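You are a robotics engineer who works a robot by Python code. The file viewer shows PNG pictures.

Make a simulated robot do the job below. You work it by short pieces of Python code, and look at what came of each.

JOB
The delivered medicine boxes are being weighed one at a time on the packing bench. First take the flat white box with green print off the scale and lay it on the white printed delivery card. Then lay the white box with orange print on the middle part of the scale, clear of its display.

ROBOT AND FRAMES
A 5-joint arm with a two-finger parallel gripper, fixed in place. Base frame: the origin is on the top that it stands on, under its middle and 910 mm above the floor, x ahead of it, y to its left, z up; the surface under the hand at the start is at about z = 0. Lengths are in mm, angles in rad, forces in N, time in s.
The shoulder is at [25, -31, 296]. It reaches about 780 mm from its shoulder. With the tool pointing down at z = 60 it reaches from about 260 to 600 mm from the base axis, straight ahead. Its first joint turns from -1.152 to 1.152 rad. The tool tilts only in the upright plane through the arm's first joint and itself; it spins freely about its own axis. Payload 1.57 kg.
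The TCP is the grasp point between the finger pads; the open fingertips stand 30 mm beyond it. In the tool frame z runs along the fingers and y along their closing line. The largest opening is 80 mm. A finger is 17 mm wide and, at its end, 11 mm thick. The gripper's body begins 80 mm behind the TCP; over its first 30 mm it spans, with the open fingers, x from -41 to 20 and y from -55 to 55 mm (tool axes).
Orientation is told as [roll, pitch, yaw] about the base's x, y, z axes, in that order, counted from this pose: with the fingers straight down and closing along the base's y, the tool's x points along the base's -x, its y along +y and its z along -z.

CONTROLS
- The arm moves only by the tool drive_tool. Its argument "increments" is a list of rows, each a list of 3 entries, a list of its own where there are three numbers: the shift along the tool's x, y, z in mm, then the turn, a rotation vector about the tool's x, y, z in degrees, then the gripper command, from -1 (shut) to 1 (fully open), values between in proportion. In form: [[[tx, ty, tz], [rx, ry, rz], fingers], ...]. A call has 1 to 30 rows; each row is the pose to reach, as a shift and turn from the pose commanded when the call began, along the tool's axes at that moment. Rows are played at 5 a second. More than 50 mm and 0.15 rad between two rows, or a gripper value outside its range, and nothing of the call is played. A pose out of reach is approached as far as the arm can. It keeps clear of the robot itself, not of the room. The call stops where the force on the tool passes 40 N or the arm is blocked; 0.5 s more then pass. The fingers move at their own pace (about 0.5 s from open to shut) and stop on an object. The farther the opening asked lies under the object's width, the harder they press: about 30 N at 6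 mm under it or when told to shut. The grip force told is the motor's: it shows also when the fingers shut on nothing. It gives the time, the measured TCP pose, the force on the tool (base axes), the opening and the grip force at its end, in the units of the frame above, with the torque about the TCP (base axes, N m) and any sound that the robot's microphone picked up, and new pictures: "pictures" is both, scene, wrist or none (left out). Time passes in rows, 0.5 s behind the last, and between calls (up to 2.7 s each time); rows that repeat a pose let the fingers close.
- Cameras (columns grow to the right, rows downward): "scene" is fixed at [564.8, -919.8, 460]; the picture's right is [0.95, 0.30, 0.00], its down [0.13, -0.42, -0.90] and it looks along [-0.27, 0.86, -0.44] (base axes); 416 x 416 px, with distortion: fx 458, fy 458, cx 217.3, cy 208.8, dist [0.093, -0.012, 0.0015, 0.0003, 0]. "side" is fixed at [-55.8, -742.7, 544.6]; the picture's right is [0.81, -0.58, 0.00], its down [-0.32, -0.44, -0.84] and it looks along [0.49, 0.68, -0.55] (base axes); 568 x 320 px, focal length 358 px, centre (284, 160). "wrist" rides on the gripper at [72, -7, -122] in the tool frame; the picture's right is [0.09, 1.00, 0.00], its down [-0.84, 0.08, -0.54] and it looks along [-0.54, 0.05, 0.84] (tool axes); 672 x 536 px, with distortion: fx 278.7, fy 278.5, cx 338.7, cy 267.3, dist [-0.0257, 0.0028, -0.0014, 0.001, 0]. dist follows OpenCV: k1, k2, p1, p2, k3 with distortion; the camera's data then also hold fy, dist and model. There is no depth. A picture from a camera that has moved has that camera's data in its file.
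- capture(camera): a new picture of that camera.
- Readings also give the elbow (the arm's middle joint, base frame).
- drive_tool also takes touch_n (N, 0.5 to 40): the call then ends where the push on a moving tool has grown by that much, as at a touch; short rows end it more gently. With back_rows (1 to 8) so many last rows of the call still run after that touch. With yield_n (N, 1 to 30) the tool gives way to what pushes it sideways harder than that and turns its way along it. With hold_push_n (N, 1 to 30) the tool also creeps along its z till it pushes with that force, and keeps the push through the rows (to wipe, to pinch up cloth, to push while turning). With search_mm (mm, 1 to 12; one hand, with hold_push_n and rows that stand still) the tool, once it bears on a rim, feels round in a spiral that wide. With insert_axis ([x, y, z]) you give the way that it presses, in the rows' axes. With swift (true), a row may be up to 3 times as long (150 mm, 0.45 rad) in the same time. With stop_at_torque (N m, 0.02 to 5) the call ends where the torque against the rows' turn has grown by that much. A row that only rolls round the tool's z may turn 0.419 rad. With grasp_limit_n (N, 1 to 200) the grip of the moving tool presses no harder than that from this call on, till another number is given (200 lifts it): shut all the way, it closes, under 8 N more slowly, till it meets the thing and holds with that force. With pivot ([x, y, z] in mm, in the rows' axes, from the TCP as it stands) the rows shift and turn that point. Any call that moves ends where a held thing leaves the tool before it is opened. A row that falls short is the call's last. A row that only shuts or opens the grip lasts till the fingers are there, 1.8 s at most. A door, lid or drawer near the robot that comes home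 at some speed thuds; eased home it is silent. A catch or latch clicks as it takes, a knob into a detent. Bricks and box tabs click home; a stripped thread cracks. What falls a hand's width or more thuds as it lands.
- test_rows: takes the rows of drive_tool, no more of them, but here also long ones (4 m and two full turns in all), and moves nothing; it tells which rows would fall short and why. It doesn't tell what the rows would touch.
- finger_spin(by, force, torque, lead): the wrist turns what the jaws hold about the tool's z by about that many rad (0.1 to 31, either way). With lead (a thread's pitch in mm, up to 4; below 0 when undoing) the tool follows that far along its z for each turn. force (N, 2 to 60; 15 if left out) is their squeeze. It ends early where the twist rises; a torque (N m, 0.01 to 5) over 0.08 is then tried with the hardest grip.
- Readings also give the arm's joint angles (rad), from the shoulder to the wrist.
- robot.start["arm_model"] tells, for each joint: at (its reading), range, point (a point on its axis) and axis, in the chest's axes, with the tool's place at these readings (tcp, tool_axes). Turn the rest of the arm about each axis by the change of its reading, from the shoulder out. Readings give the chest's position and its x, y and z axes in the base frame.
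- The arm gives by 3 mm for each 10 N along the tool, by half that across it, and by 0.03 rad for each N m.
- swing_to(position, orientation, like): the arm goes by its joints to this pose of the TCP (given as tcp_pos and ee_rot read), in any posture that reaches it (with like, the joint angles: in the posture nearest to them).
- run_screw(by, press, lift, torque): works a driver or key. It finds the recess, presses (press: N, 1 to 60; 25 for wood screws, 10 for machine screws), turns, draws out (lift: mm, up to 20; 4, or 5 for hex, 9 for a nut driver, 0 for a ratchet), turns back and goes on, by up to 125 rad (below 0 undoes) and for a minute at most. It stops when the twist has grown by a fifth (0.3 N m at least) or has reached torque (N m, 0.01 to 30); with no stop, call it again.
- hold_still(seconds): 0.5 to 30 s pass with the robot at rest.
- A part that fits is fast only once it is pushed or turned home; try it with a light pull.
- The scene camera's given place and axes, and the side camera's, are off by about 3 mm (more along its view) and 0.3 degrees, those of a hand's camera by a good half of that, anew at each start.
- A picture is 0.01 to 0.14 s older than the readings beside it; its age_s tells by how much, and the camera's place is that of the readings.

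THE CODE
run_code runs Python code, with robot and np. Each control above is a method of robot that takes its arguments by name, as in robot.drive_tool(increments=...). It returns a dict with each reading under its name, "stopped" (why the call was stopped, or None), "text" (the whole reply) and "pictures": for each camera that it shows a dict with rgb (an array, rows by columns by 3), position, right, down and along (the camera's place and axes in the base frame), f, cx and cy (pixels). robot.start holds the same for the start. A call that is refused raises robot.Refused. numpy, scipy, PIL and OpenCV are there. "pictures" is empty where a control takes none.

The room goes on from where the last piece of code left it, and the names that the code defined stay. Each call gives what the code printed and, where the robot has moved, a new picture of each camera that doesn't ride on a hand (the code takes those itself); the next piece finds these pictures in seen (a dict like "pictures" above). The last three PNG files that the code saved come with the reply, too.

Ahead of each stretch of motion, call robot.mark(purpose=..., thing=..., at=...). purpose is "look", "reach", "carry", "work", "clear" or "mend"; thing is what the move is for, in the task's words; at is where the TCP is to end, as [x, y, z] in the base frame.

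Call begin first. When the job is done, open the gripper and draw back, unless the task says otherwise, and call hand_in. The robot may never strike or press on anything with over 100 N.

Request:
begin()

```text
The code runs in /workdir/runs/start0.
t: 0.0
tcp_pos: [195.7, -247.2, 309.3]
ee_rot: [0.0, 0.0, 0.002]
force: [0.0, -0.4, -0.1]
torque: [-0.02, -0.02, -0.02]
width: 80.2
grasp_force: 0.2
joint angles: [0.899, -0.197, 0.0, 1.939, 0.0, 1.401, -0.901]
elbow: [9.8, -7.9, 553.6]
chest position: [-0.9, 0.7, 294.6]
chest axes: [[1.0, 0.0002, 0.0], [-0.0002, 1.0, 0.0], [0.0, 0.0, 1.0]]
at 0 s; pictures: scene, side
```

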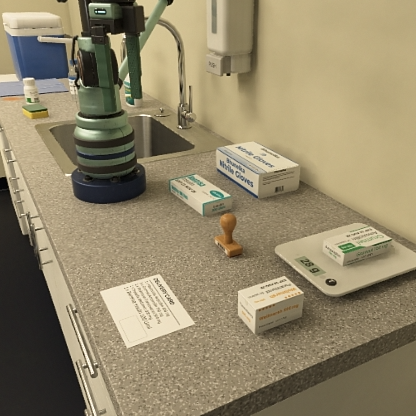

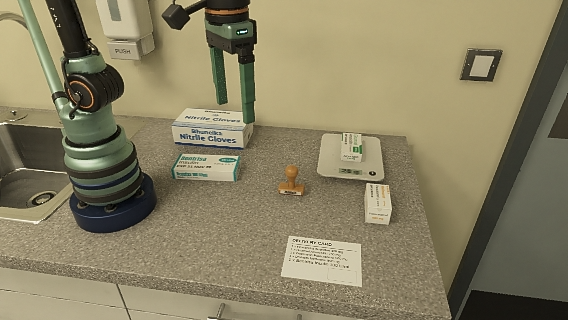

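```python
from PIL import Image
import cv2
s=robot.start
print({k:v for k,v in s.items() if k not in('pictures','text')})
for k,p in s['pictures'].items():
    print(k,{a:b for a,b in p.items() if a!='rgb'})
def save(p,name,box=None,sc=3):
    im=Image.fromarray(p['rgb'])
    if box: im=im.crop(box)
    im=im.resize((im.width*sc,im.height*sc),Image.BICUBIC); im.save(name)
P0=s['pictures']
save(P0['scene'],'a.png',(200,180,416,360),6)
save(P0['side'],'b.png',(260,110,440,300),6)
w=robot.capture(camera='wrist')
W0=w['pictures']['wrist']
print({a:b for a,b in W0.items() if a!='rgb'})
save(W0,'c.png',None,2)
```

```text
{'stopped': None, 't': 0.0, 'tcp_pos': [195.7, -247.2, 309.3], 'ee_rot': [0.0, 0.0, 0.002], 'force': [0.0, -0.4, -0.1], 'torque': [-0.02, -0.02, -0.02], 'width': 80.2, 'grasp_force': 0.2, 'joint angles': [0.899, -0.197, 0.0, 1.939, 0.0, 1.401, -0.901], 'elbow': [9.8, -7.9, 553.6], 'chest position': [-0.9, 0.7, 294.6], 'chest axes': [[1.0, 0.0002, 0.0], [-0.0002, 1.0, 0.0], [0.0, 0.0, 1.0]], 'arm_model': {'at': [0.89972, -0.19757, 0.0, 1.93819, 0.0, 1.40098, -0.89989], 'range': [[-1.11701, 1.11701], [-1.46608, 2.05949], [0.0, 0.0], [0.03491, 2.56563], [0.0, 0.0], [-1.8675, 2.16421], [-3.00197, 3.00197]], 'point': [[0.0, 0.0, -106.0], [24.9, -31.3, 0.0], [15.4, -19.4, 75.8], [8.0, -10.0, 257.3], [69.8, -87.9, 264.4], [195.8, -246.6, 229.7], [195.8, -246.6, 169.7]], 'axis': [[0.0, 0.0, -1.0], [0.7831, 0.6218, 0.0], [0.0, 0.0, 0.0], [0.7831, 0.6218, 0.0], [0.0, 0.0, 0.0], [0.7831, 0.6218, 0.0], [0.0, 0.0, -1.0]], 'slides': [False, False, False, False, False, False, False], 'tcp': [195.8, -246.6, 14.7], 'tool_axes': [[-1.0, -0.0002, 0.0], [-0.0002, 1.0, 0.0], [0.0, 0.0, -1.0]]}}
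scene {'position': array([ 564.8, -919.8,  460. ]), 'right': array([0.9549, 0.297 , 0.    ]), 'down': array([ 0.1313, -0.4221, -0.897 ]), 'along': array([-0.2664,  0.8565, -0.4421]), 'f': 458.0, 'cx': 217.3, 'cy': 208.8, 'fy': 458.0, 'dist': array([ 0.093 , -0.012 ,  0.0015,  0.0003,  0.    ]), 'model': 'radial', 'age_s': 0.11}
wrist {'position': array([ 124.4, -252.7,  433. ]), 'right': array([-9.370e-02,  9.956e-01,  5.000e-04]), 'down': array([0.8362, 0.0784, 0.5428]), 'along': array([ 0.5404,  0.0513, -0.8399]), 'f': 278.7, 'cx': 338.7, 'cy': 267.3, 'fy': 278.5, 'dist': array([-0.0257,  0.0028, -0.0014,  0.001 ,  0.    ]), 'model': 'radial', 'age_s': 0.12}
side {'position': array([ -55.8, -742.7,  544.6]), 'right': array([ 0.8113, -0.5846,  0.    ]), 'down': array([-0.319 , -0.4428, -0.8379]), 'along': array([ 0.4899,  0.6798, -0.5457]), 'f': 358.2, 'cx': 284.0, 'cy': 160.0, 'age_s': 0.11}
{'position': array([ 124.4, -252.7,  433. ]), 'right': array([-9.370e-02,  9.956e-01,  5.000e-04]), 'down': array([0.8362, 0.0784, 0.5428]), 'along': array([ 0.5404,  0.0513, -0.8399]), 'f': 278.7, 'cx': 338.7, 'cy': 267.3, 'fy': 278.5, 'dist': array([-0.0257,  0.0028, -0.0014,  0.001 ,  0.    ]), 'model': 'radial', 'age_s': 0.12}
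at 0 s; pictures: a.png, b.png, c.png
```

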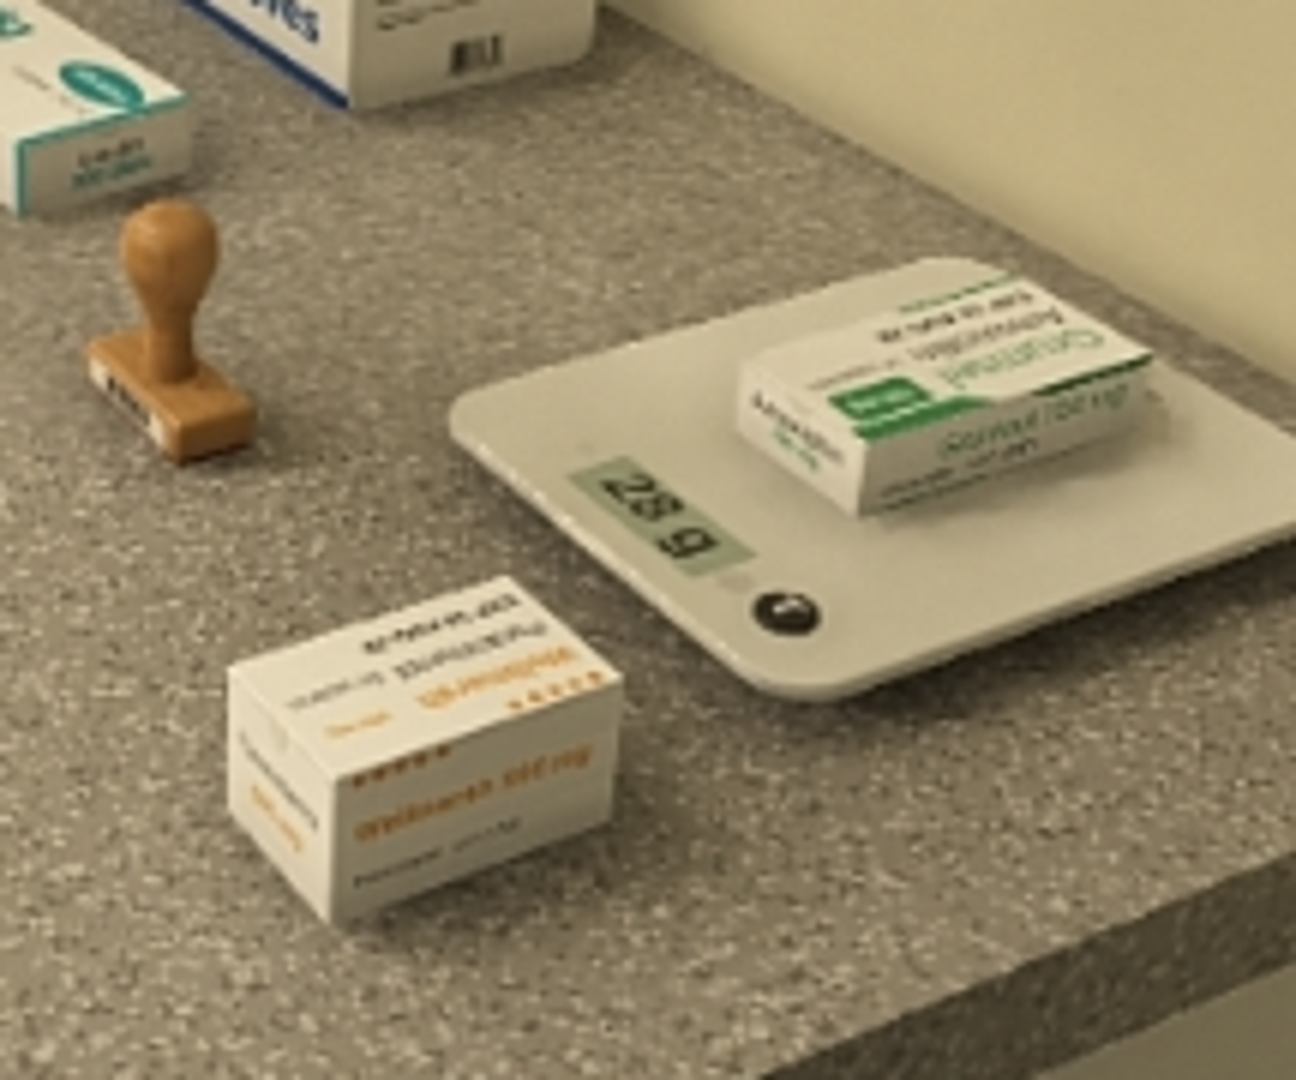

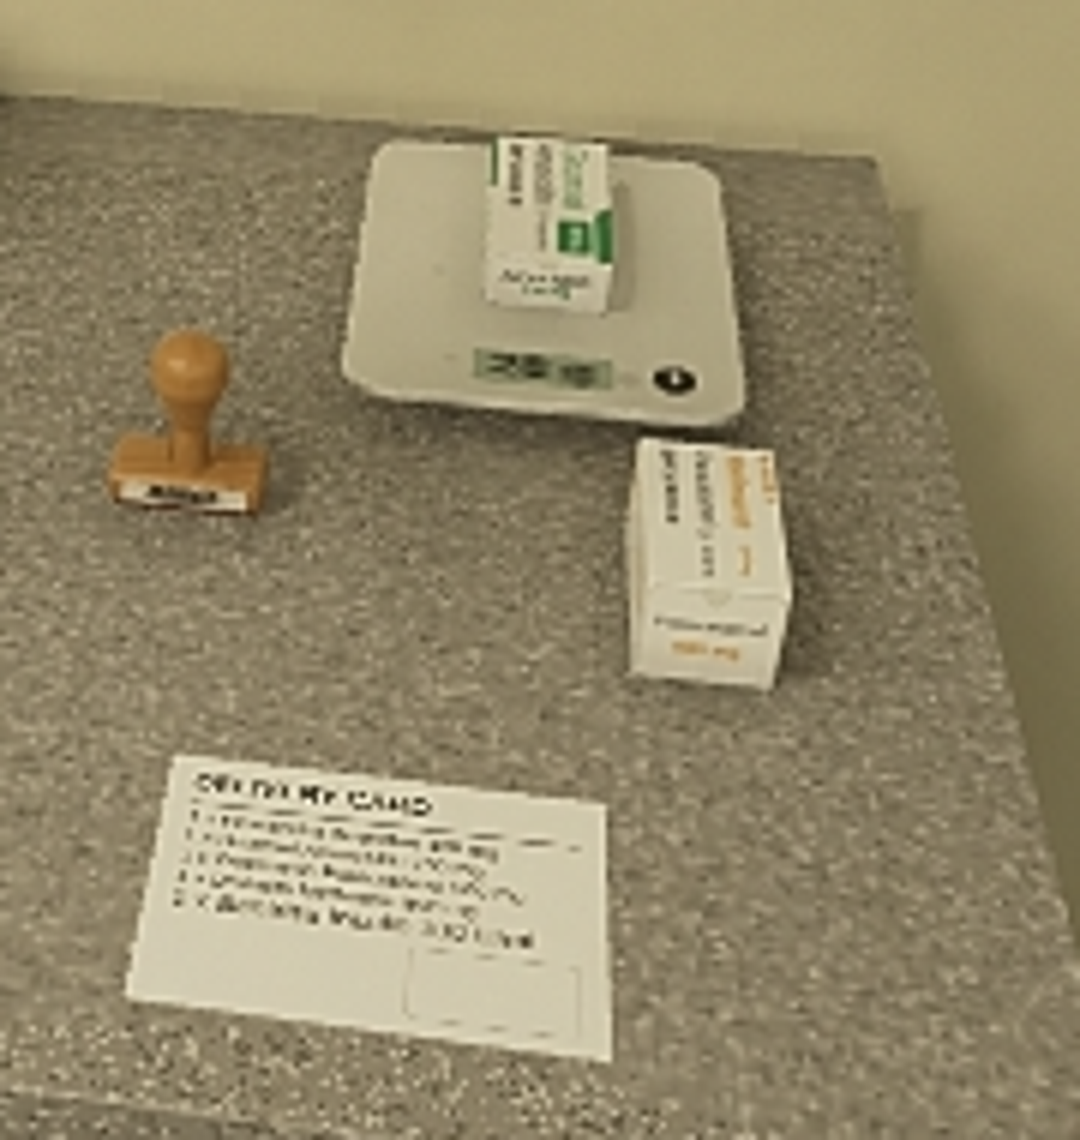

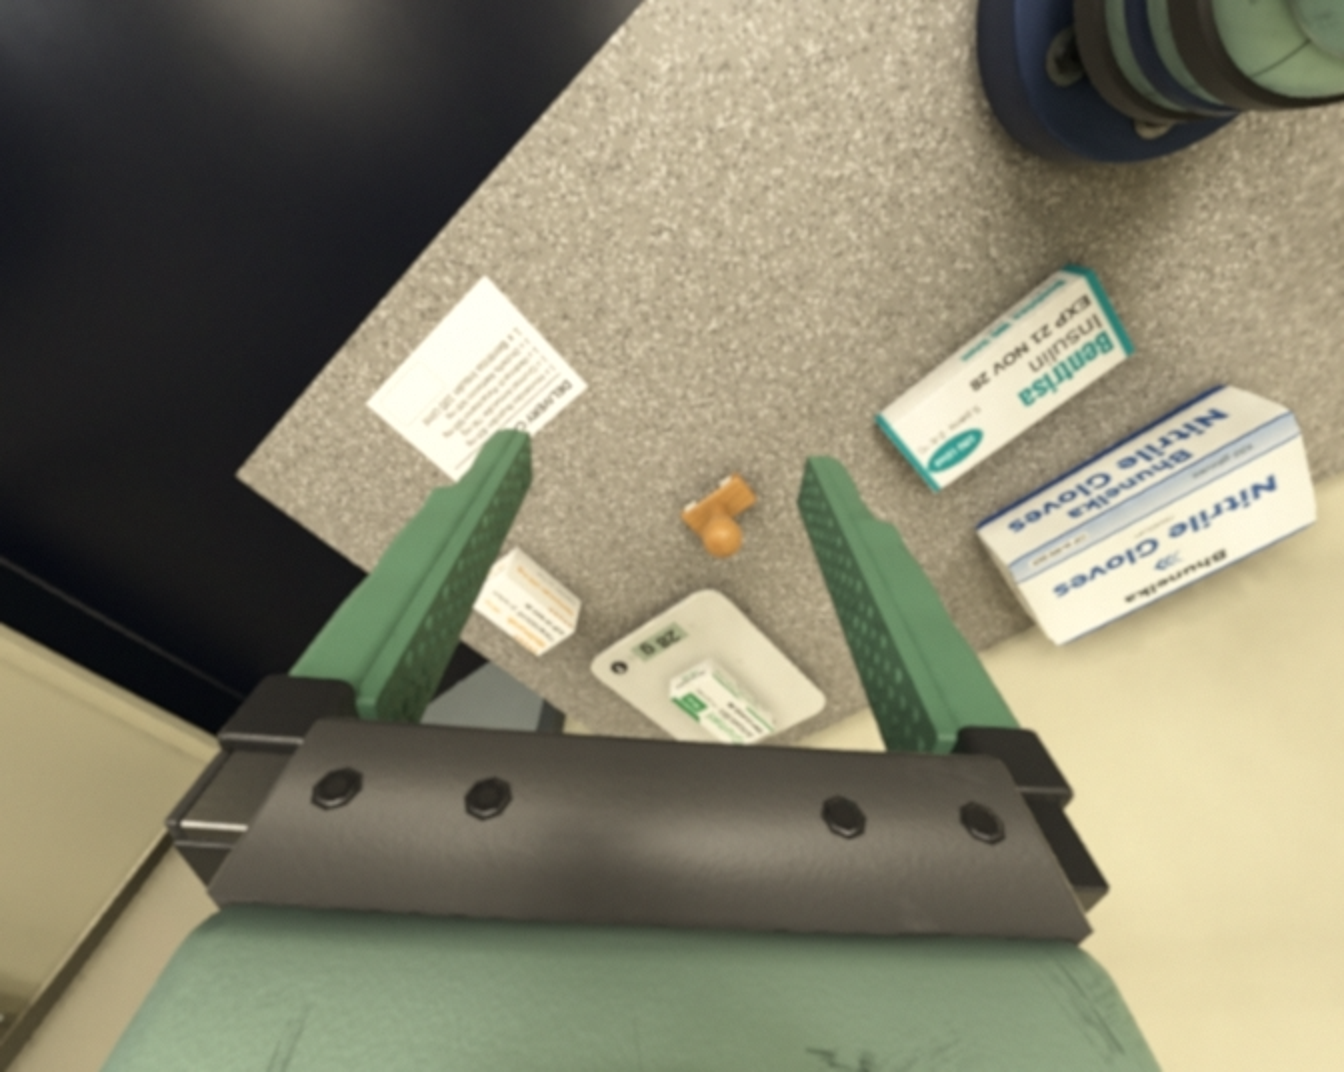

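```python
def ray(p,uv):
    K=np.array([[p['f'],0,p['cx']],[0,p.get('fy',p['f']),p['cy']],[0,0,1.]])
    d=np.array(p.get('dist',np.zeros(5)),float)
    x=cv2.undistortPoints(np.array([[uv]],float),K,d)[0,0]
    v=x[0]*p['right']+x[1]*p['down']+p['along']
    return np.array(p['position'],float),v/np.linalg.norm(v)
def onz(p,uv,z):
    o,v=ray(p,uv); return o+v*(z-o[2])/v[2]
def tri(*obs):
    A=np.zeros((3,3));b=np.zeros(3);rs=[ray(p,uv) for p,uv in obs]
    for o,v in rs:
        M=np.eye(3)-np.outer(v,v);A+=M;b+=M@o
    x=np.linalg.solve(A,b)
    return x.round(1),[round(float(np.linalg.norm(np.cross(x-o,v))),1) for o,v in rs]
def proj(p,X):
    X=np.atleast_2d(np.array(X,float))-p['position']
    Xc=np.stack([X@p['right'],X@p['down'],X@p['along']],1)
    K=np.array([[p['f'],0,p['cx']],[0,p.get('fy',p['f']),p['cy']],[0,0,1.]])
    return cv2.projectPoints(Xc,np.zeros(3),np.zeros(3),K,np.array(p.get('dist',np.zeros(5)),float))[0][:,0]
SC=lambda x,y:(P0['scene'],(200+x/6,180+y/6))
SD=lambda x,y:(P0['side'],(260+x/6,110+y/6))
WR=lambda x,y:(W0,(x/2,y/2))
print('green top')
print(tri(SC(740,365),SD(487,258),WR(703,665)))
print(tri(SC(861,440),SD(612,265),WR(668,693)))
print(tri(SC(1153,355),SD(608,143)))
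print(tri(SC(1018,277),SD(495,138),WR(777,727)))
print('green bottom')
print(tri(SC(740,428),SD(487,303)))
print(tri(SC(858,516),SD(606,312)))
print('orange top')
print(tri(SC(228,668),SD(648,585)))
print(tri(SC(335,780),SD(790,597)))
print(tri(SC(623,678),SD(775,450),WR(540,655)))
print(tri(SC(505,574),SD(640,438),WR(575,630)))
print('orange bottom')
print(tri(SC(230,808),SD(632,675),WR(516,548)))
print(tri(SC(333,925),SD(772,690)))
print('button',tri(SC(787,612),SD(675,380),WR(619,667)))
print('disp',tri(SC(566,472),SD(474,378)),tri(SC(628,455),SD(476,347)),tri(SC(757,555),SD(611,358)),tri(SC(695,577),SD(612,390)))
print('card')
S1=lambda x,y:(P0['scene'],(x,y))
print(tri(SD(175,756),WR(587,385),S1(159,274.5)))
print(tri(SD(606,803),S1(194.5,323)))
print(tri(SD(612,1060),WR(367,403),S1(127,347.5)))
print(tri(SD(127,997),WR(486,277),S1(100,292)))
save(P0['scene'],'a.png',(80,255,220,365),8)
save(W0,'c.png',(220,230,440,390),6)
```

```text
green top
(array([ 530.9, -186.2,   45. ]), [3.5, 3.5, 6.2])
(array([ 569.7, -220.2,   46.5]), [1.3, 2.1, 3.3])
(array([ 649. , -143. ,   47.6]), [0.9, 0.9])
(array([ 612. , -100.7,   44.4]), [1.1, 2.8, 2.1])
green bottom
(array([ 535.9, -182.5,   22.5]), [0.6, 0.6])
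(array([ 572.4, -219.6,   22.6]), [0.1, 0.1])
orange top
(array([ 427.8, -375.7,   46.7]), [0.1, 0.1])
(array([ 462.9, -409.7,   46.9]), [0.2, 0.2])
(array([ 523. , -349.4,   47.1]), [1.5, 1.9, 1.5])
(array([ 487.1, -314.7,   47.4]), [0.8, 1.2, 0.8])
orange bottom
(array([ 429. , -375. ,    3.3]), [0.0, 0.8, 0.7])
(array([ 463.6, -409.7,    3.3]), [0.4, 0.4])
button (array([ 557.5, -273.1,   22.5]), [0.5, 0.5, 0.4])
disp (array([ 490.1, -223. ,   23.1]), [0.1, 0.1]) (array([ 506.2, -207.1,   23.1]), [0.4, 0.4]) (array([ 547.2, -247. ,   22.6]), [0.8, 0.8]) (array([ 531.9, -262.5,   21.6]), [0.4, 0.4])
card
(array([ 268.9, -310.4,    2.4]), [0.5, 0.2, 0.5])
(array([ 372.5, -415.5,    5.7]), [0.0, 0.0])
(array([ 299.6, -487.5,    3.1]), [0.9, 0.8, 0.5])
(array([ 196.5, -383.4,    1.4]), [0.2, 0.5, 0.6])
at 0 s; pictures: a.png, c.png
```

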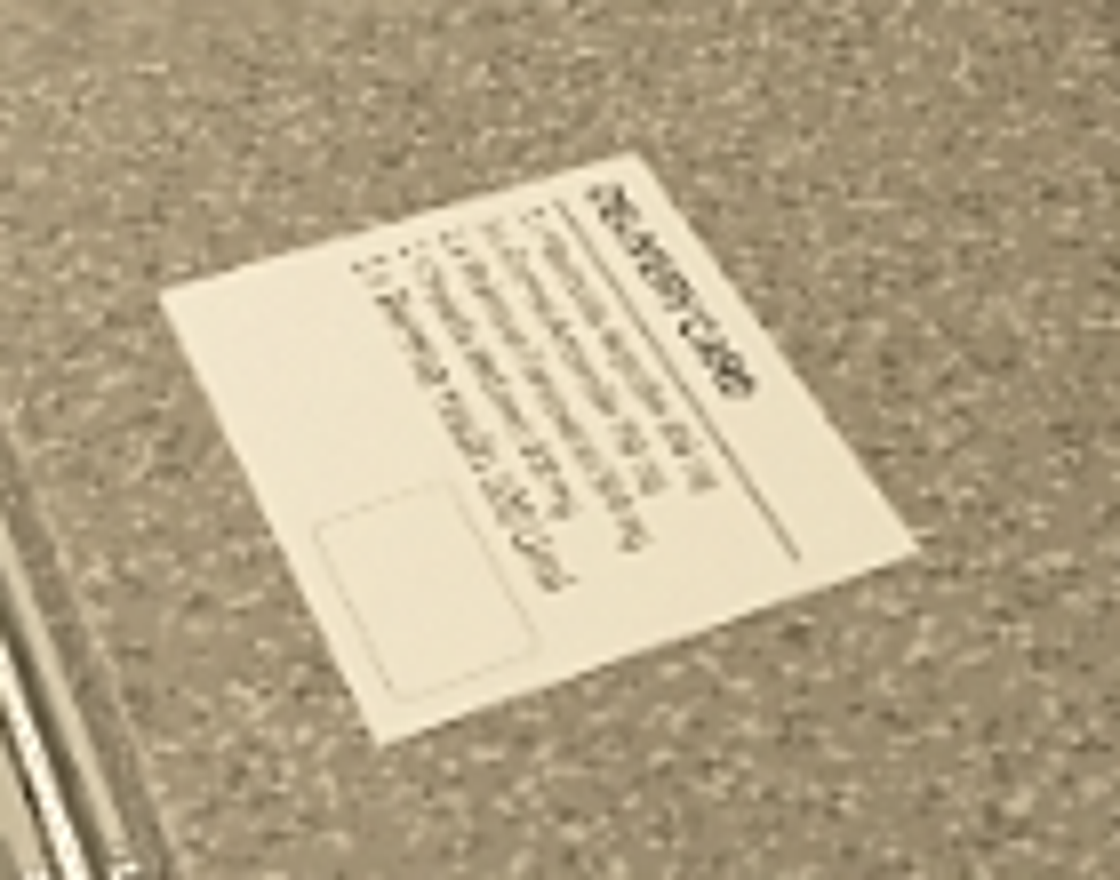

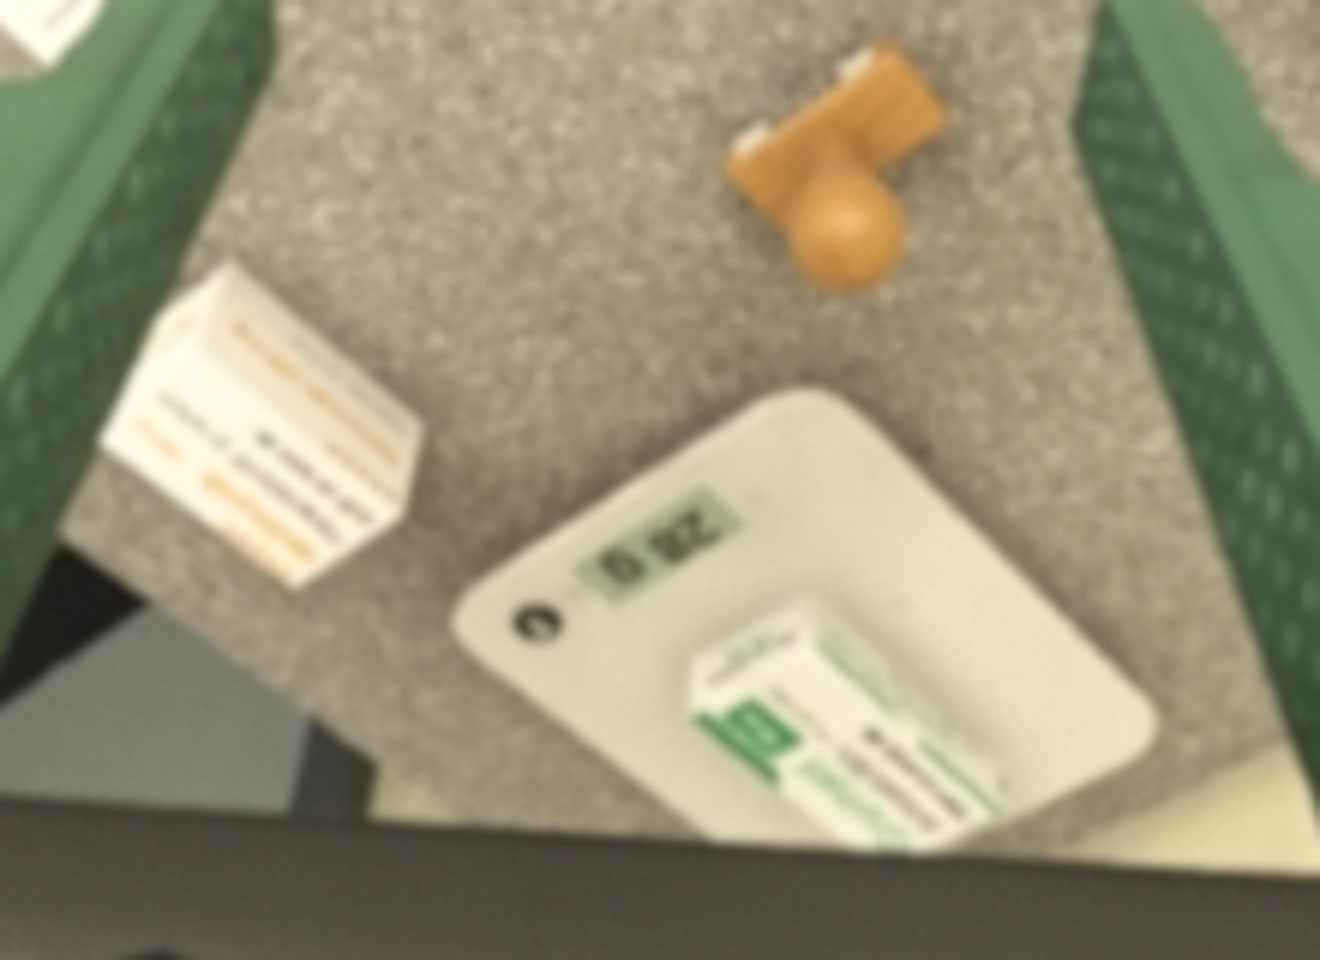

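```python
from scipy.spatial.transform import Rotation as Ro
U=np.array([1,1,0])/2**.5; V=np.array([1,-1,0])/2**.5
uv=lambda X:(round(float(X@U),1),round(float(X@V),1))
print('side edges')
for n,pt in dict(front1=(400,393),front2=(690,419),left1=(345,340),left2=(371,175),back1=(410,141),back2=(690,160),right1=(722,190),right2=(744,385)).items():
    print(n,uv(onz(*SD(*pt),22.5)))
print('scene edges')
for n,pt in dict(front1=(470,438),front2=(740,668),left1=(480,388),left2=(900,262),back1=(980,268),back2=(1290,428),right1=(850,678),right2=(1290,515)).items():
    print(n,uv(onz(*SC(*pt),22.5)))
print('wall',uv(onz(*SD(100,100),3)),uv(onz(*SD(870,157),3)))
print('stamp top',tri(SC(170,245),SD(190,368),WR(722,537)))
R0=np.diag([-1.,1,-1]); CH=np.array([-0.9,0.7])
def Rof(p,yaw,tilt):
    az=np.arctan2(p[1]-CH[1],p[0]-CH[0])
    return Ro.from_rotvec(np.radians(tilt)*np.array([np.sin(az),-np.cos(az),0])).as_matrix()@Ro.from_euler('z',yaw,degrees=True).as_matrix()@R0
cmd=dict(p=np.array(s['tcp_pos']),R=Ro.from_euler('xyz',s['ee_rot']).as_matrix()@R0)
def rows_of(qs):
    out=[]
    for q in qs:
        p=np.array(q[:3],float);R=Rof(p,q[3],q[4])
        out.append([(cmd['R'].T@(p-cmd['p'])).round(2).tolist(),np.degrees(Ro.from_matrix(cmd['R'].T@R).as_rotvec()).round(3).tolist(),float(np.clip(q[5],-1,1))])
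    return out
for q in [(592,-163,55,45,0,1),(592,-163,55,45,5,1),(577,-178,55,45,2,1),(577,-178,140,45,2,1),(571,-184,55,45,0,1),(571,-184,55,45,1.5,1),(462,-376,45,45,0,1),(462,-376,130,45,0,1),(270,-385,35,-45,0,1)]:
    print(q,robot.test_rows(increments=rows_of([q]))['text'])
```

```text
side edges
front1 (173.6, 474.1)
front2 (174.3, 592.7)
left1 (209.3, 448.2)
left2 (355.0, 448.8)
back1 (392.5, 465.6)
back2 (395.3, 603.5)
right1 (367.6, 617.3)
right2 (202.6, 616.3)
scene edges
front1 (175.5, 474.7)
front2 (173.0, 601.3)
left1 (195.0, 451.8)
left2 (366.9, 447.9)
back1 (387.3, 463.3)
back2 (395.6, 581.0)
right1 (195.6, 617.6)
right2 (357.7, 614.2)
wall (447.4, 297.4) (449.1, 699.4)
stamp top (array([ 360.9, -194.9,   64.4]), [0.3, 0.5, 0.3])
(592, -163, 55, 45, 0, 1) would fall short: row 1 (row 1: the arm is stretched; short by 16.0 mm and 0.017 rad; no clear posture reaches the last pose from here; it does with the tool turned by [0.0, -0.262, 0.0] rad about the base axes)
(592, -163, 55, 45, 5, 1) every row is in reach
(577, -178, 55, 45, 2, 1) every row is in reach
(577, -178, 140, 45, 2, 1) every row is in reach
(571, -184, 55, 45, 0, 1) every row is in reach
(571, -184, 55, 45, 1.5, 1) every row is in reach
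(462, -376, 45, 45, 0, 1) every row is in reach
(462, -376, 130, 45, 0, 1) every row is in reach
(270, -385, 35, -45, 0, 1) every row is in reach
at 0 s; pictures: scene, side
```

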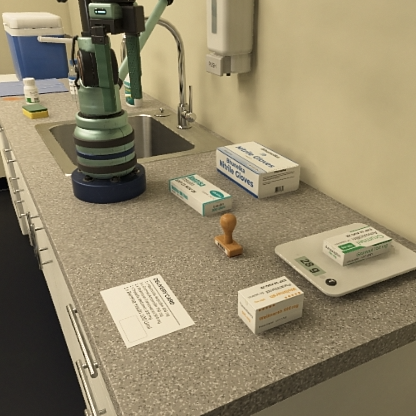

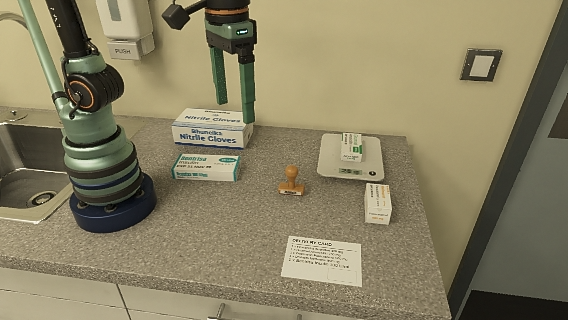

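```python
from math import comb
cur=np.array([*s['tcp_pos'],0.1,0,1.])
def XY(u,v,z): return (U*u+V*v+np.array([0,0,z]))
def bez(ctrl,step=42,rstep=7.5,nmin=3):
    C=np.array(ctrl,float);n=len(C)-1
    t=np.linspace(0,1,400)[:,None]
    B=sum(comb(n,i)*t**i*(1-t)**(n-i)*C[i] for i in range(n+1))
    return timed(B,step,rstep,nmin)
def timed(B,step=42,rstep=7.5,nmin=3):
    d=np.maximum(np.linalg.norm(np.diff(B[:,:3],axis=0),axis=1)/step,np.abs(np.diff(B[:,3]))/rstep)+1e-9
    L=np.r_[0,np.cumsum(d)]
    N=max(nmin,int(np.ceil(L[-1]*1.5)))
    x=np.arange(1,N+1)/N; sx=(3*x**2-2*x**3)*L[-1]
    return np.stack([np.interp(sx,L,B[:,k]) for k in range(6)],1)
def show(r):
    print({k:r.get(k) for k in('stopped','t','tcp_pos','ee_rot','force','torque','width','grasp_force','joint angles')})
    if r['stopped'] or 'sound' in r['text']: print(r['text'])
def go(qs,**kw):
    global cur
    rows=rows_of(qs)
    t=robot.test_rows(increments=rows)['text']
    assert 'every row' in t,t
    r=robot.drive_tool(increments=rows,**kw); show(r)
    cur=np.array(qs[-1],float)
    if r['stopped']:
        cur[:3]=r['tcp_pos']
    cmd['p']=cur[:3].copy(); cmd['R']=Rof(cur[:3],cur[3],cur[4])
    return r
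g=XY(280,534,55)
robot.mark(purpose='reach',thing='flat white box with green print',at=g.round(1).tolist())
qs=bez([cur,[g[0]-10,g[1],230,45,2,1],[g[0],g[1],105,45,2,1]])
print(len(qs))
r=go(qs,pictures='both')
W1=r['pictures']['wrist']; save(W1,'c.png',None,2)
```

```text
17
{'stopped': None, 't': 3.8, 'tcp_pos': [576.8, -178.1, 105.9], 'ee_rot': [-0.031, -0.017, 0.779], 'force': [0.7, 0.2, -0.3], 'torque': [0.01, 0.01, -0.01], 'width': 80.2, 'grasp_force': 0.1, 'joint angles': [0.302, 1.293, 0.0, 0.433, 0.0, 1.381, -1.084]}
at 4 s; pictures: scene, side, c.png
```

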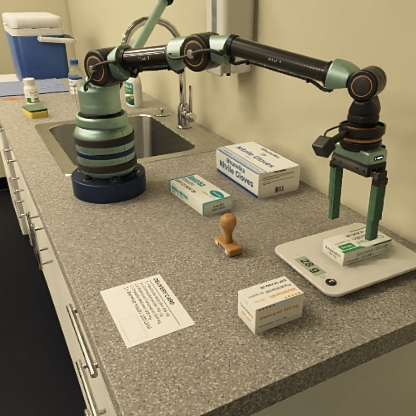

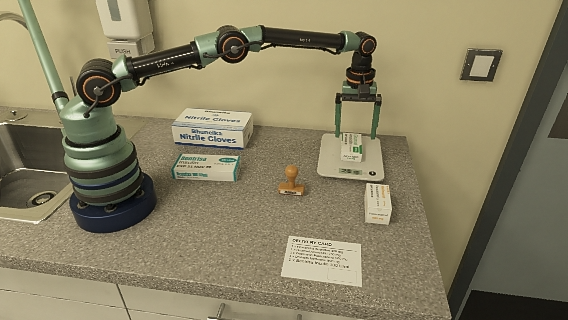

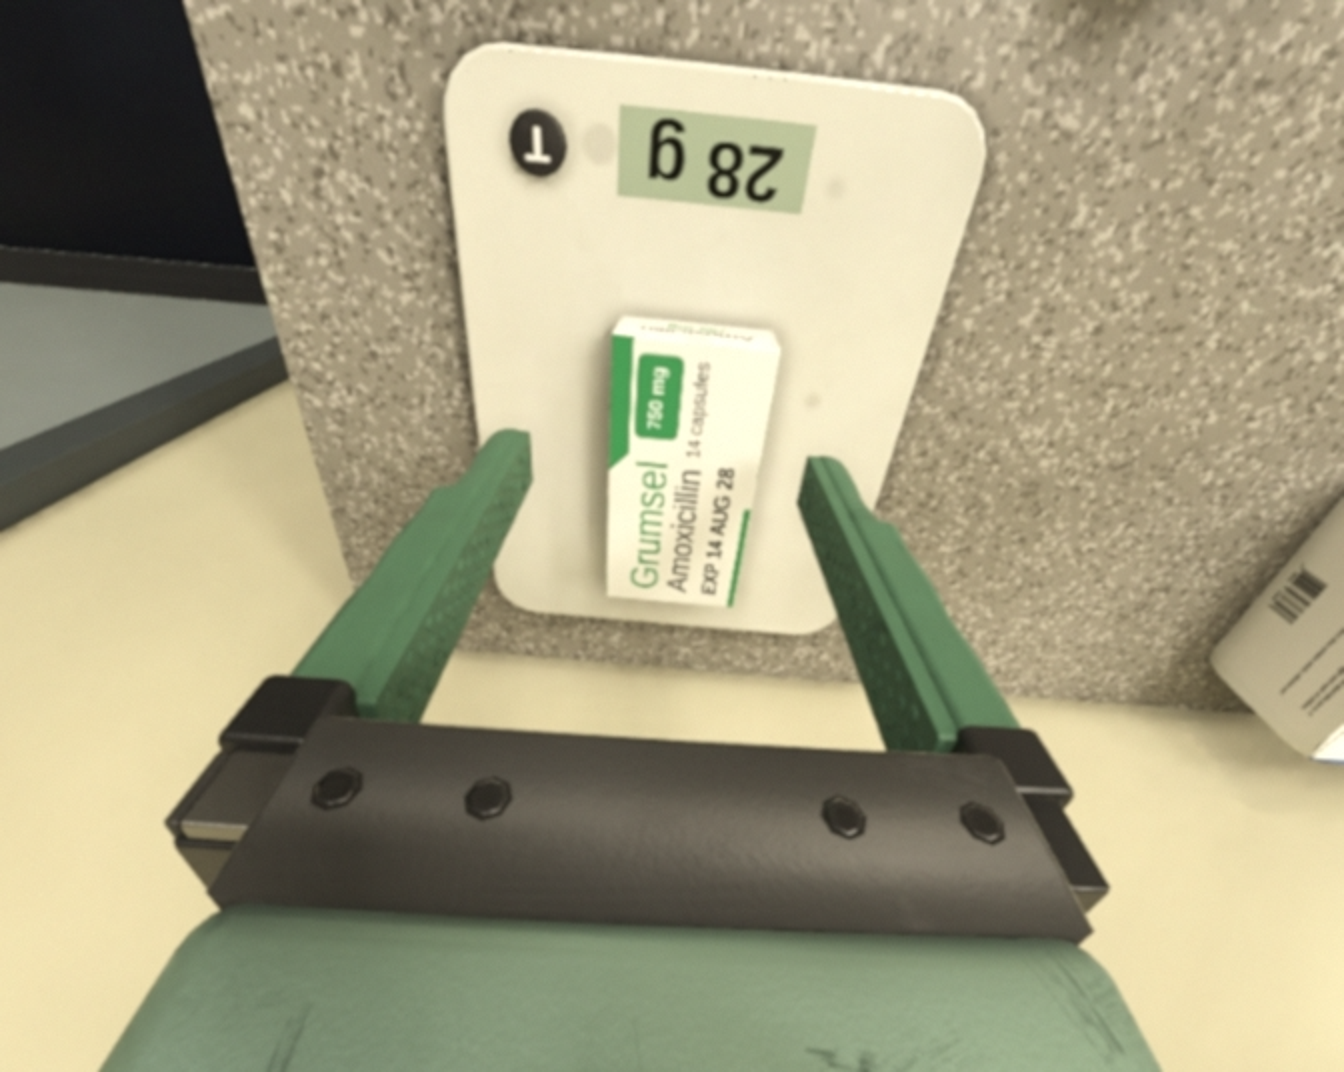

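```python
W=lambda x,y:(W1,(x/2,y/2))
for z in (42,44,46):
    print(z,[uv(onz(*W(*pt),z)) for pt in [(612,335),(781,349),(731,607),(608,596)]])
for z in (18,20,22):
    print(z,'bottom',[uv(onz(*W(*pt),z)) for pt in [(621,316),(771,330)]])
    print(z,'disp',[uv(onz(*W(*pt),z)) for pt in [(620,104),(817,126),(801,214),(617,195)]])
    print(z,'edges',[uv(onz(*W(*pt),z)) for pt in [(520,43),(930,88),(984,170),(880,500),(790,634),(550,612),(492,560),(444,110)]])
print('disp',tri(SC(566,472),SD(474,378),W(817,126)),tri(SC(628,455),SD(476,347),W(801,214)),tri(SC(757,555),SD(611,358),W(617,195)),tri(SC(695,577),SD(612,390),W(620,104)))
print(tri(SC(861,440),SD(612,265),W(612,335)),tri(SC(1153,355),SD(608,143),W(608,596)),tri(SC(1018,277),SD(495,138),W(731,607)))
Rm=Ro.from_euler('xyz',r['ee_rot']).as_matrix()@R0; pm=np.array(r['tcp_pos'])
print('tcp',uv(pm))
tips=[pm+Rm@np.array([x,y,30]) for y in(-40,40) for x in(8.5,-8.5)]
print(proj(W1,tips)*2)
for k,box,n in(('scene',(300,180,416,290),'a.png'),('side',(310,100,400,190),'b.png')):
    p=r['pictures'][k]; im=np.array(Image.fromarray(p['rgb']).crop(box).resize(((box[2]-box[0])*9,(box[3]-box[1])*9),Image.BICUBIC))
    for q in proj(p,tips): cv2.circle(im,tuple(((q-box[:2])*9).astype(int).tolist()),3,(255,0,0),-1)
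    Image.fromarray(im).save(n)
```

```text
42 [(254.5, 560.4), (253.7, 505.5), (364.5, 506.0), (364.5, 559.5)]
44 [(254.0, 560.2), (253.1, 505.8), (362.8, 506.3), (362.8, 559.3)]
46 [(253.5, 559.9), (252.6, 506.2), (361.1, 506.7), (361.1, 559.0)]
18 bottom [(253.8, 560.3), (253.5, 506.1)]
18 disp [(192.6, 562.8), (192.8, 503.0), (216.4, 503.0), (216.4, 562.9)]
18 edges [(180.7, 592.2), (180.7, 472.2), (198.9, 448.9), (318.3, 447.3), (399.6, 469.7), (399.0, 591.3), (369.4, 617.6), (198.3, 616.5)]
20 bottom [(253.4, 560.1), (253.0, 506.5)]
20 disp [(192.8, 562.6), (192.9, 503.4), (216.3, 503.4), (216.3, 562.7)]
20 edges [(180.9, 591.7), (180.9, 472.8), (199.0, 449.7), (317.2, 448.2), (397.7, 470.3), (397.1, 590.8), (367.8, 616.8), (198.4, 615.8)]
22 bottom [(252.9, 559.9), (252.6, 506.8)]
22 disp [(192.9, 562.3), (193.1, 503.7), (216.2, 503.7), (216.2, 562.4)]
22 edges [(181.2, 591.2), (181.2, 473.4), (199.1, 450.6), (316.1, 449.0), (395.9, 471.0), (395.3, 590.3), (366.3, 616.0), (198.5, 615.0)]
disp (array([ 491.5, -220.4,   21.3]), [1.7, 1.0, 1.3]) (array([ 507.8, -204.1,   21.2]), [2.0, 1.0, 1.5]) (array([ 548.9, -245.2,   21.3]), [2.1, 0.5, 1.8]) (array([ 532.9, -261.5,   20.9]), [1.3, 0.2, 1.2])
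(array([ 572.8, -217.8,   46.7]), [2.4, 1.0, 2.3]) (array([ 649.6, -141.5,   47.1]), [1.2, 0.9, 0.8]) (array([ 611.7, -104.7,   47.1]), [0.9, 0.7, 1.4])
tcp (281.9, 533.8)
[[545.48848576 428.84286641]
 [547.23513902 481.02374616]
 [817.41801652 452.8885283 ]
 [804.89392734 502.59714925]]
Traceback (most recent call last):
  File "code5", line 16, in <module>
    p=r['pictures'][k]; im=np.array(Image.fromarray(p['rgb']).crop(box).resize(((box[2]-box[0])*9,(box[3]-box[1])*9),Image.BICUBIC))
      ~~~~~~~~~~~~~^^^
KeyError: 'side'
at 4 s; pictures: a.png
```

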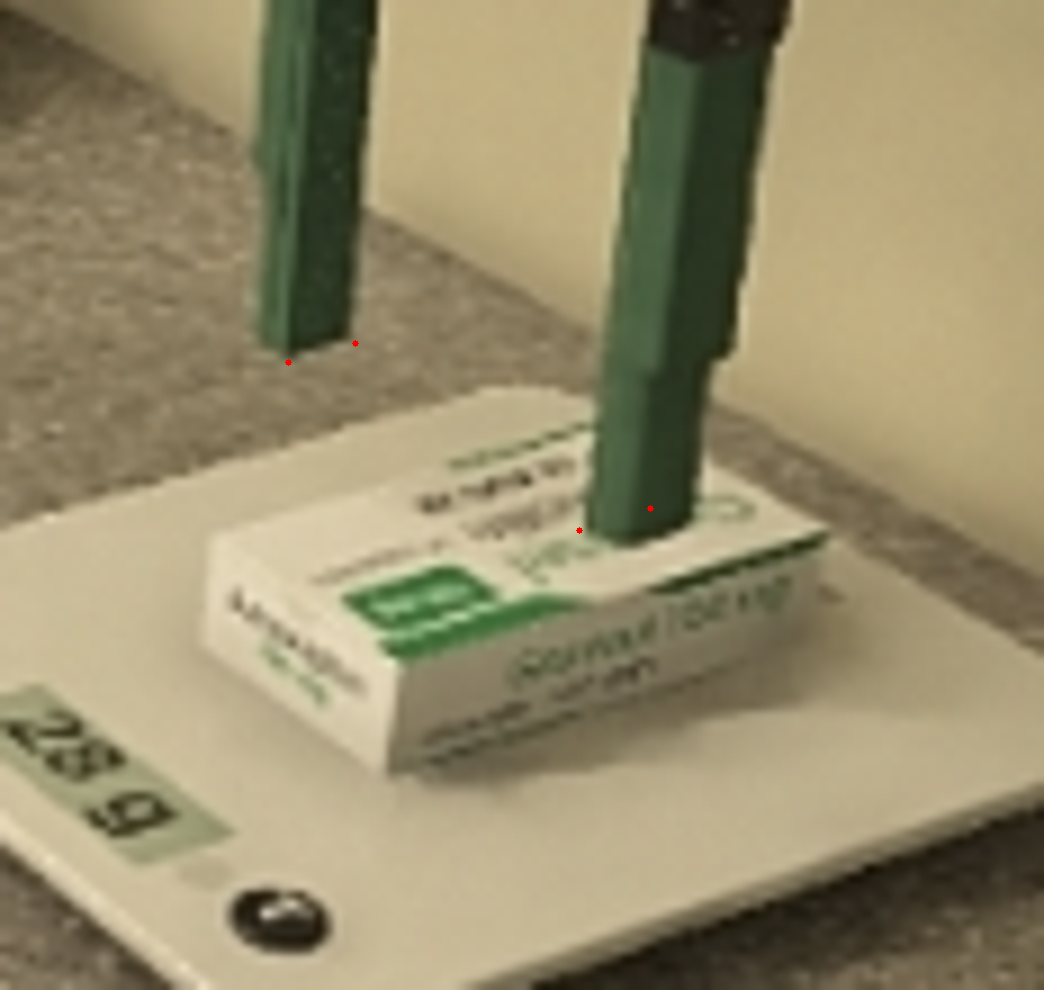

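```python
def overlay(p,pts,box,n,sc=9):
    im=np.array(Image.fromarray(p['rgb']).crop(box).resize(((box[2]-box[0])*sc,(box[3]-box[1])*sc),Image.BICUBIC))
    for q in proj(p,pts): cv2.circle(im,tuple(((q-box[:2])*sc).astype(int).tolist()),3,(255,0,0),-1)
    Image.fromarray(im).save(n)
p=robot.capture(camera='side')['pictures']['side']
overlay(p,tips,(310,90,400,190),'b.png',11)
overlay(W1,tips,(220,140,450,320),'c.png',5)
```

```text
at 4 s; pictures: b.png, c.png
```

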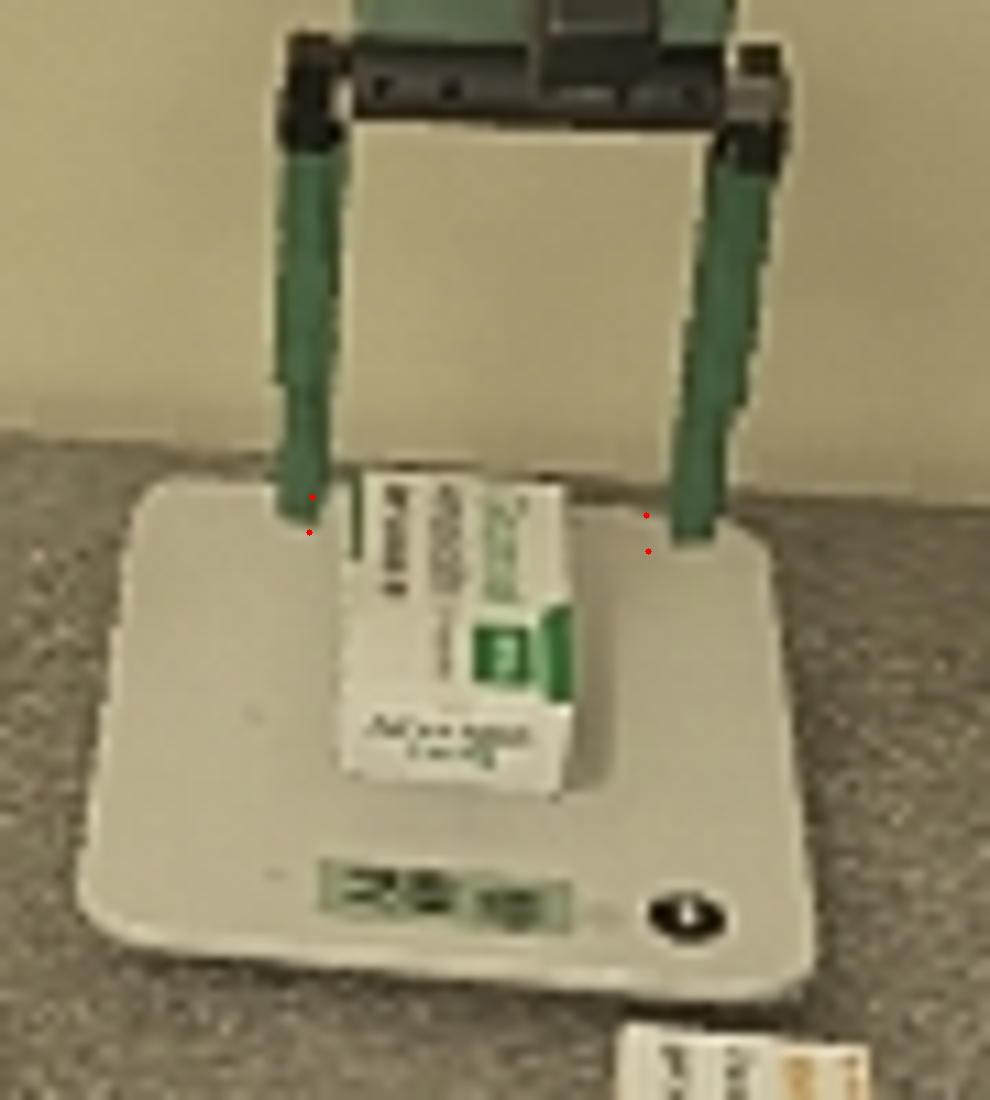

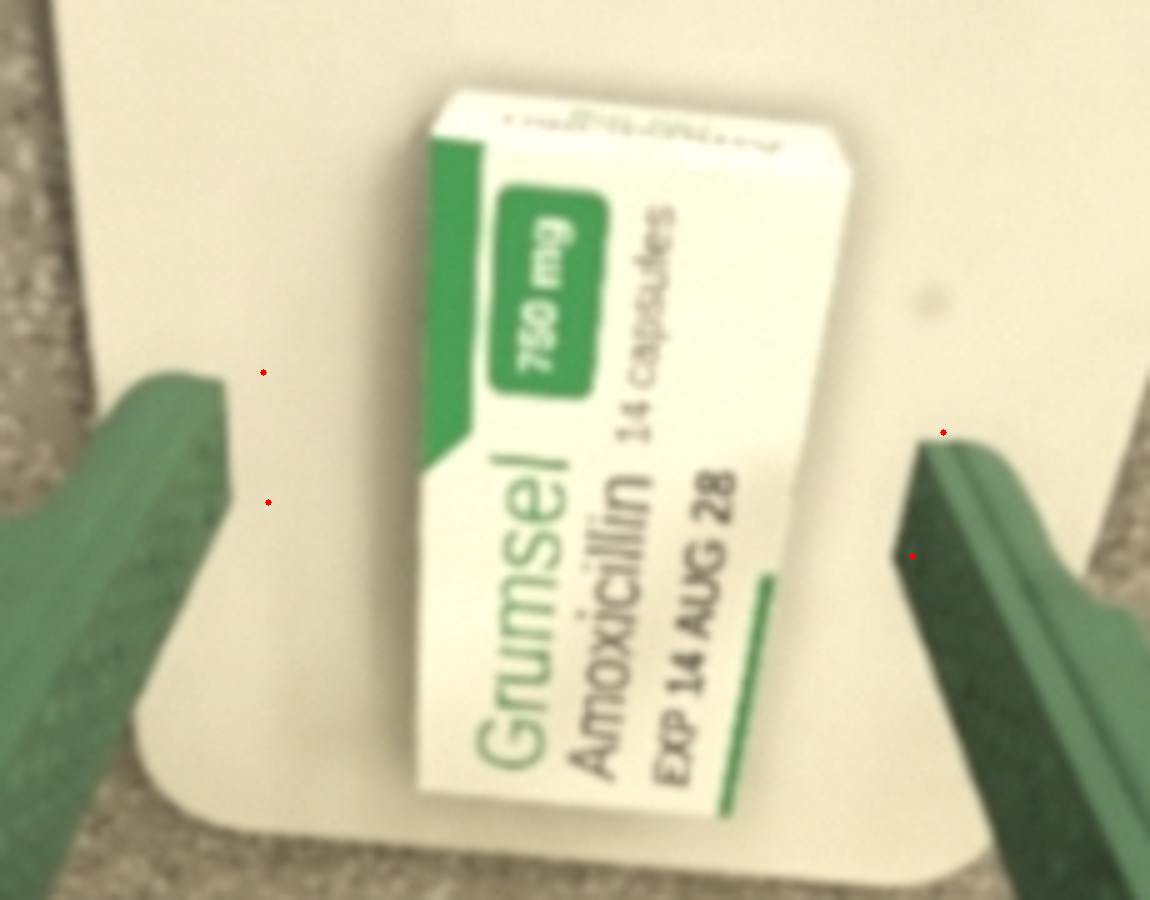

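```python
g=XY(285,529.3,55)
robot.mark(purpose='reach',thing='flat white box with green print',at=g.round(1).tolist())
qs=bez([cur,[g[0],g[1],85,45.2,1.8,1],[*g,45.2,1.7,1]],nmin=5)
qs=np.vstack([qs,[[*g,45.2,1.7,-1]]])
r=go(qs,grasp_limit_n=15,pictures='wrist')
W2=r['pictures']['wrist']; save(W2,'c.png',None,2)
```

```text
{'stopped': None, 't': 8.4, 'tcp_pos': [580.3, -173.7, 73.0], 'ee_rot': [-0.033, -0.016, 0.787], 'force': [0.0, 2.5, 31.8], 'torque': [0.14, 0.31, -0.01], 'width': 0.1, 'grasp_force': 23.3, 'joint angles': [0.291, 1.351, 0.0, 0.435, 0.0, 1.319, -1.08]}
at 8 s; pictures: scene, side, c.png
```

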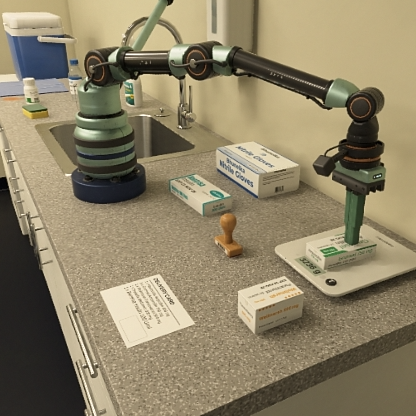

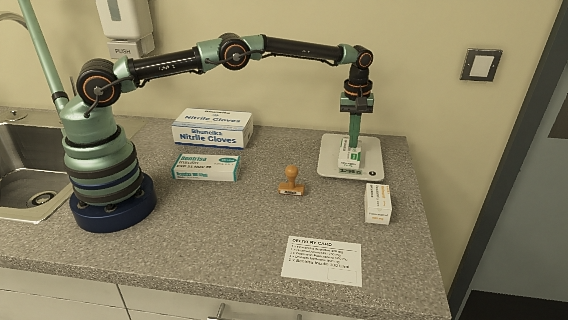

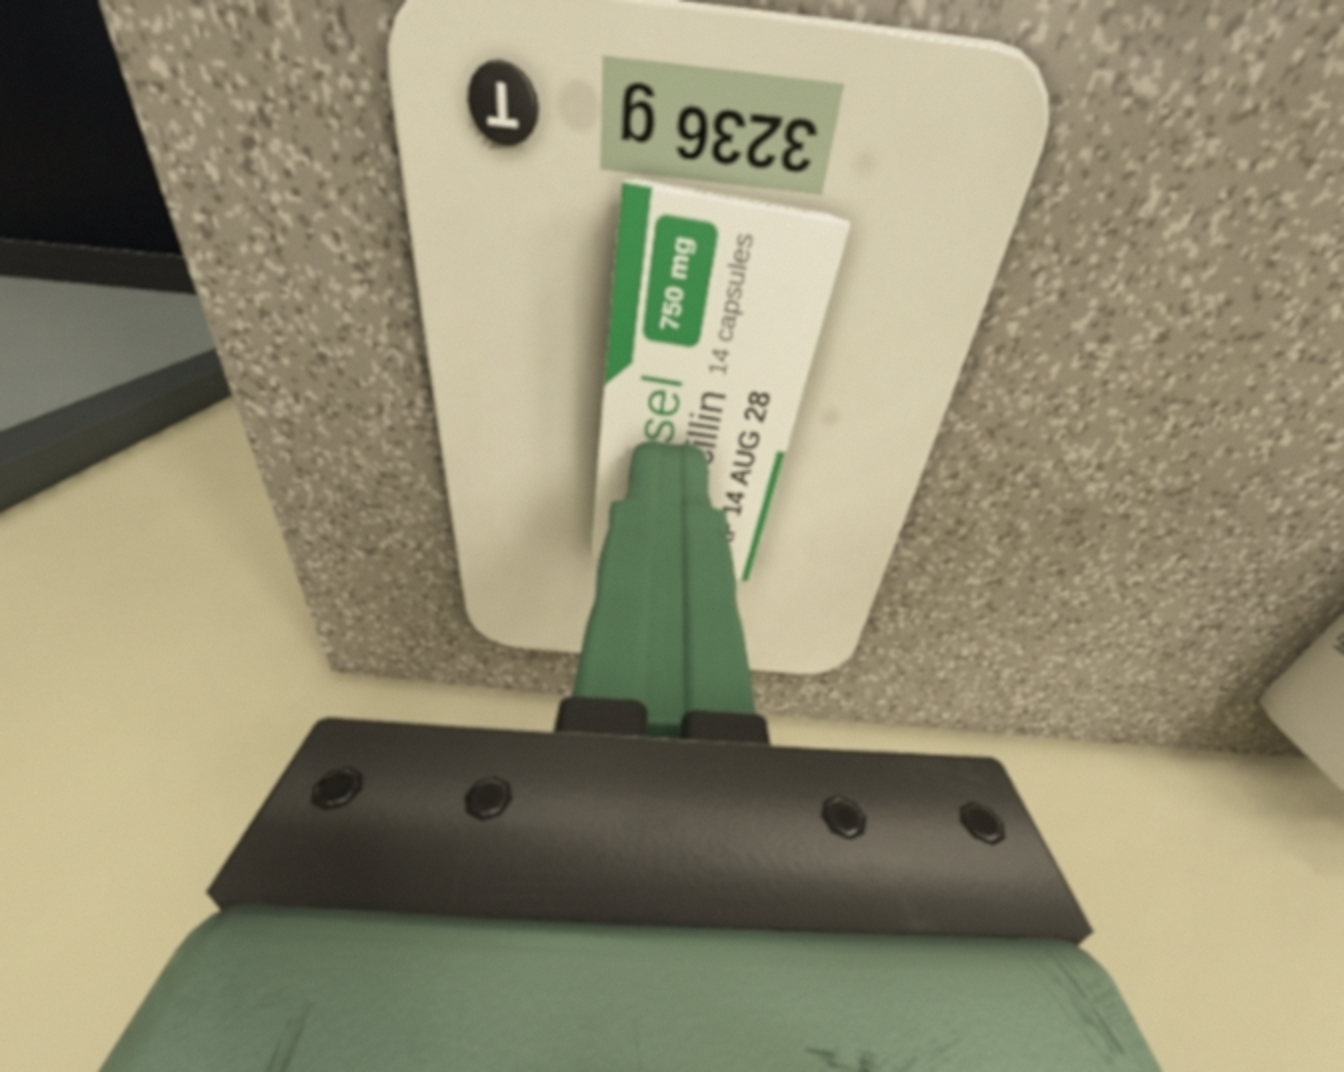

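```python
print(qs.round(2)); print(r['text']); print(cmd,cur)
W=lambda x,y:(W2,(x/2,y/2))
for z in (44,):
    print(z,[uv(onz(*W(*pt),z)) for pt in [(623,183),(851,220),(746,581),(596,500)]])
print('disp',[uv(onz(*W(*pt),20)) for pt in [(603,56),(843,84),(821,193),(601,168)]])
print(uv(np.array(r['tcp_pos'])))
```

```text
[[ 575.63 -178.03   99.97   45.05    1.95    1.  ]
 [ 575.72 -175.27   87.71   45.13    1.86    1.  ]
 [ 575.78 -173.42   72.83   45.18    1.77    1.  ]
 [ 575.8  -172.8    60.27   45.2     1.72    1.  ]
 [ 575.8  -172.75   55.     45.2     1.7     1.  ]
 [ 575.8  -172.75   55.     45.2     1.7    -1.  ]]
t: 8.4
tcp_pos: [580.3, -173.7, 73.0]
ee_rot: [-0.033, -0.016, 0.787]
force: [0.0, 2.5, 31.8]
torque: [0.14, 0.31, -0.01]
width: 0.1
grasp_force: 23.3
joint angles: [0.291, 1.351, 0.0, 0.435, 0.0, 1.319, -1.08]
elbow: [285.7, -85.5, 328.7]
joints allow a turn about the tool's z of: [4.014, -1.92]
chest position: [-1.0, 0.7, 294.6]
chest axes: [[1.0, 0.0, 0.0004], [0.0, 1.0, -0.0001], [-0.0004, 0.0001, 1.0]]
{'p': array([ 575.79705192, -172.74618664,   55.        ]), 'R': array([[-0.70443594, -0.70919879,  0.02840918],
       [-0.70963037,  0.70452235, -0.00854428],
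       [-0.0139553 , -0.02617891, -0.99955986]])} [ 575.79705192 -172.74618664   55.           45.2           1.7
   -1.        ]
44 [(217.9, 553.6), (220.2, 499.7), (329.7, 506.7), (303.5, 558.5)]
disp [(192.6, 562.4), (192.6, 503.4), (215.9, 503.5), (215.8, 562.3)]
(287.5, 533.2)
at 8 s; pictures: none, as the robot has not moved
```

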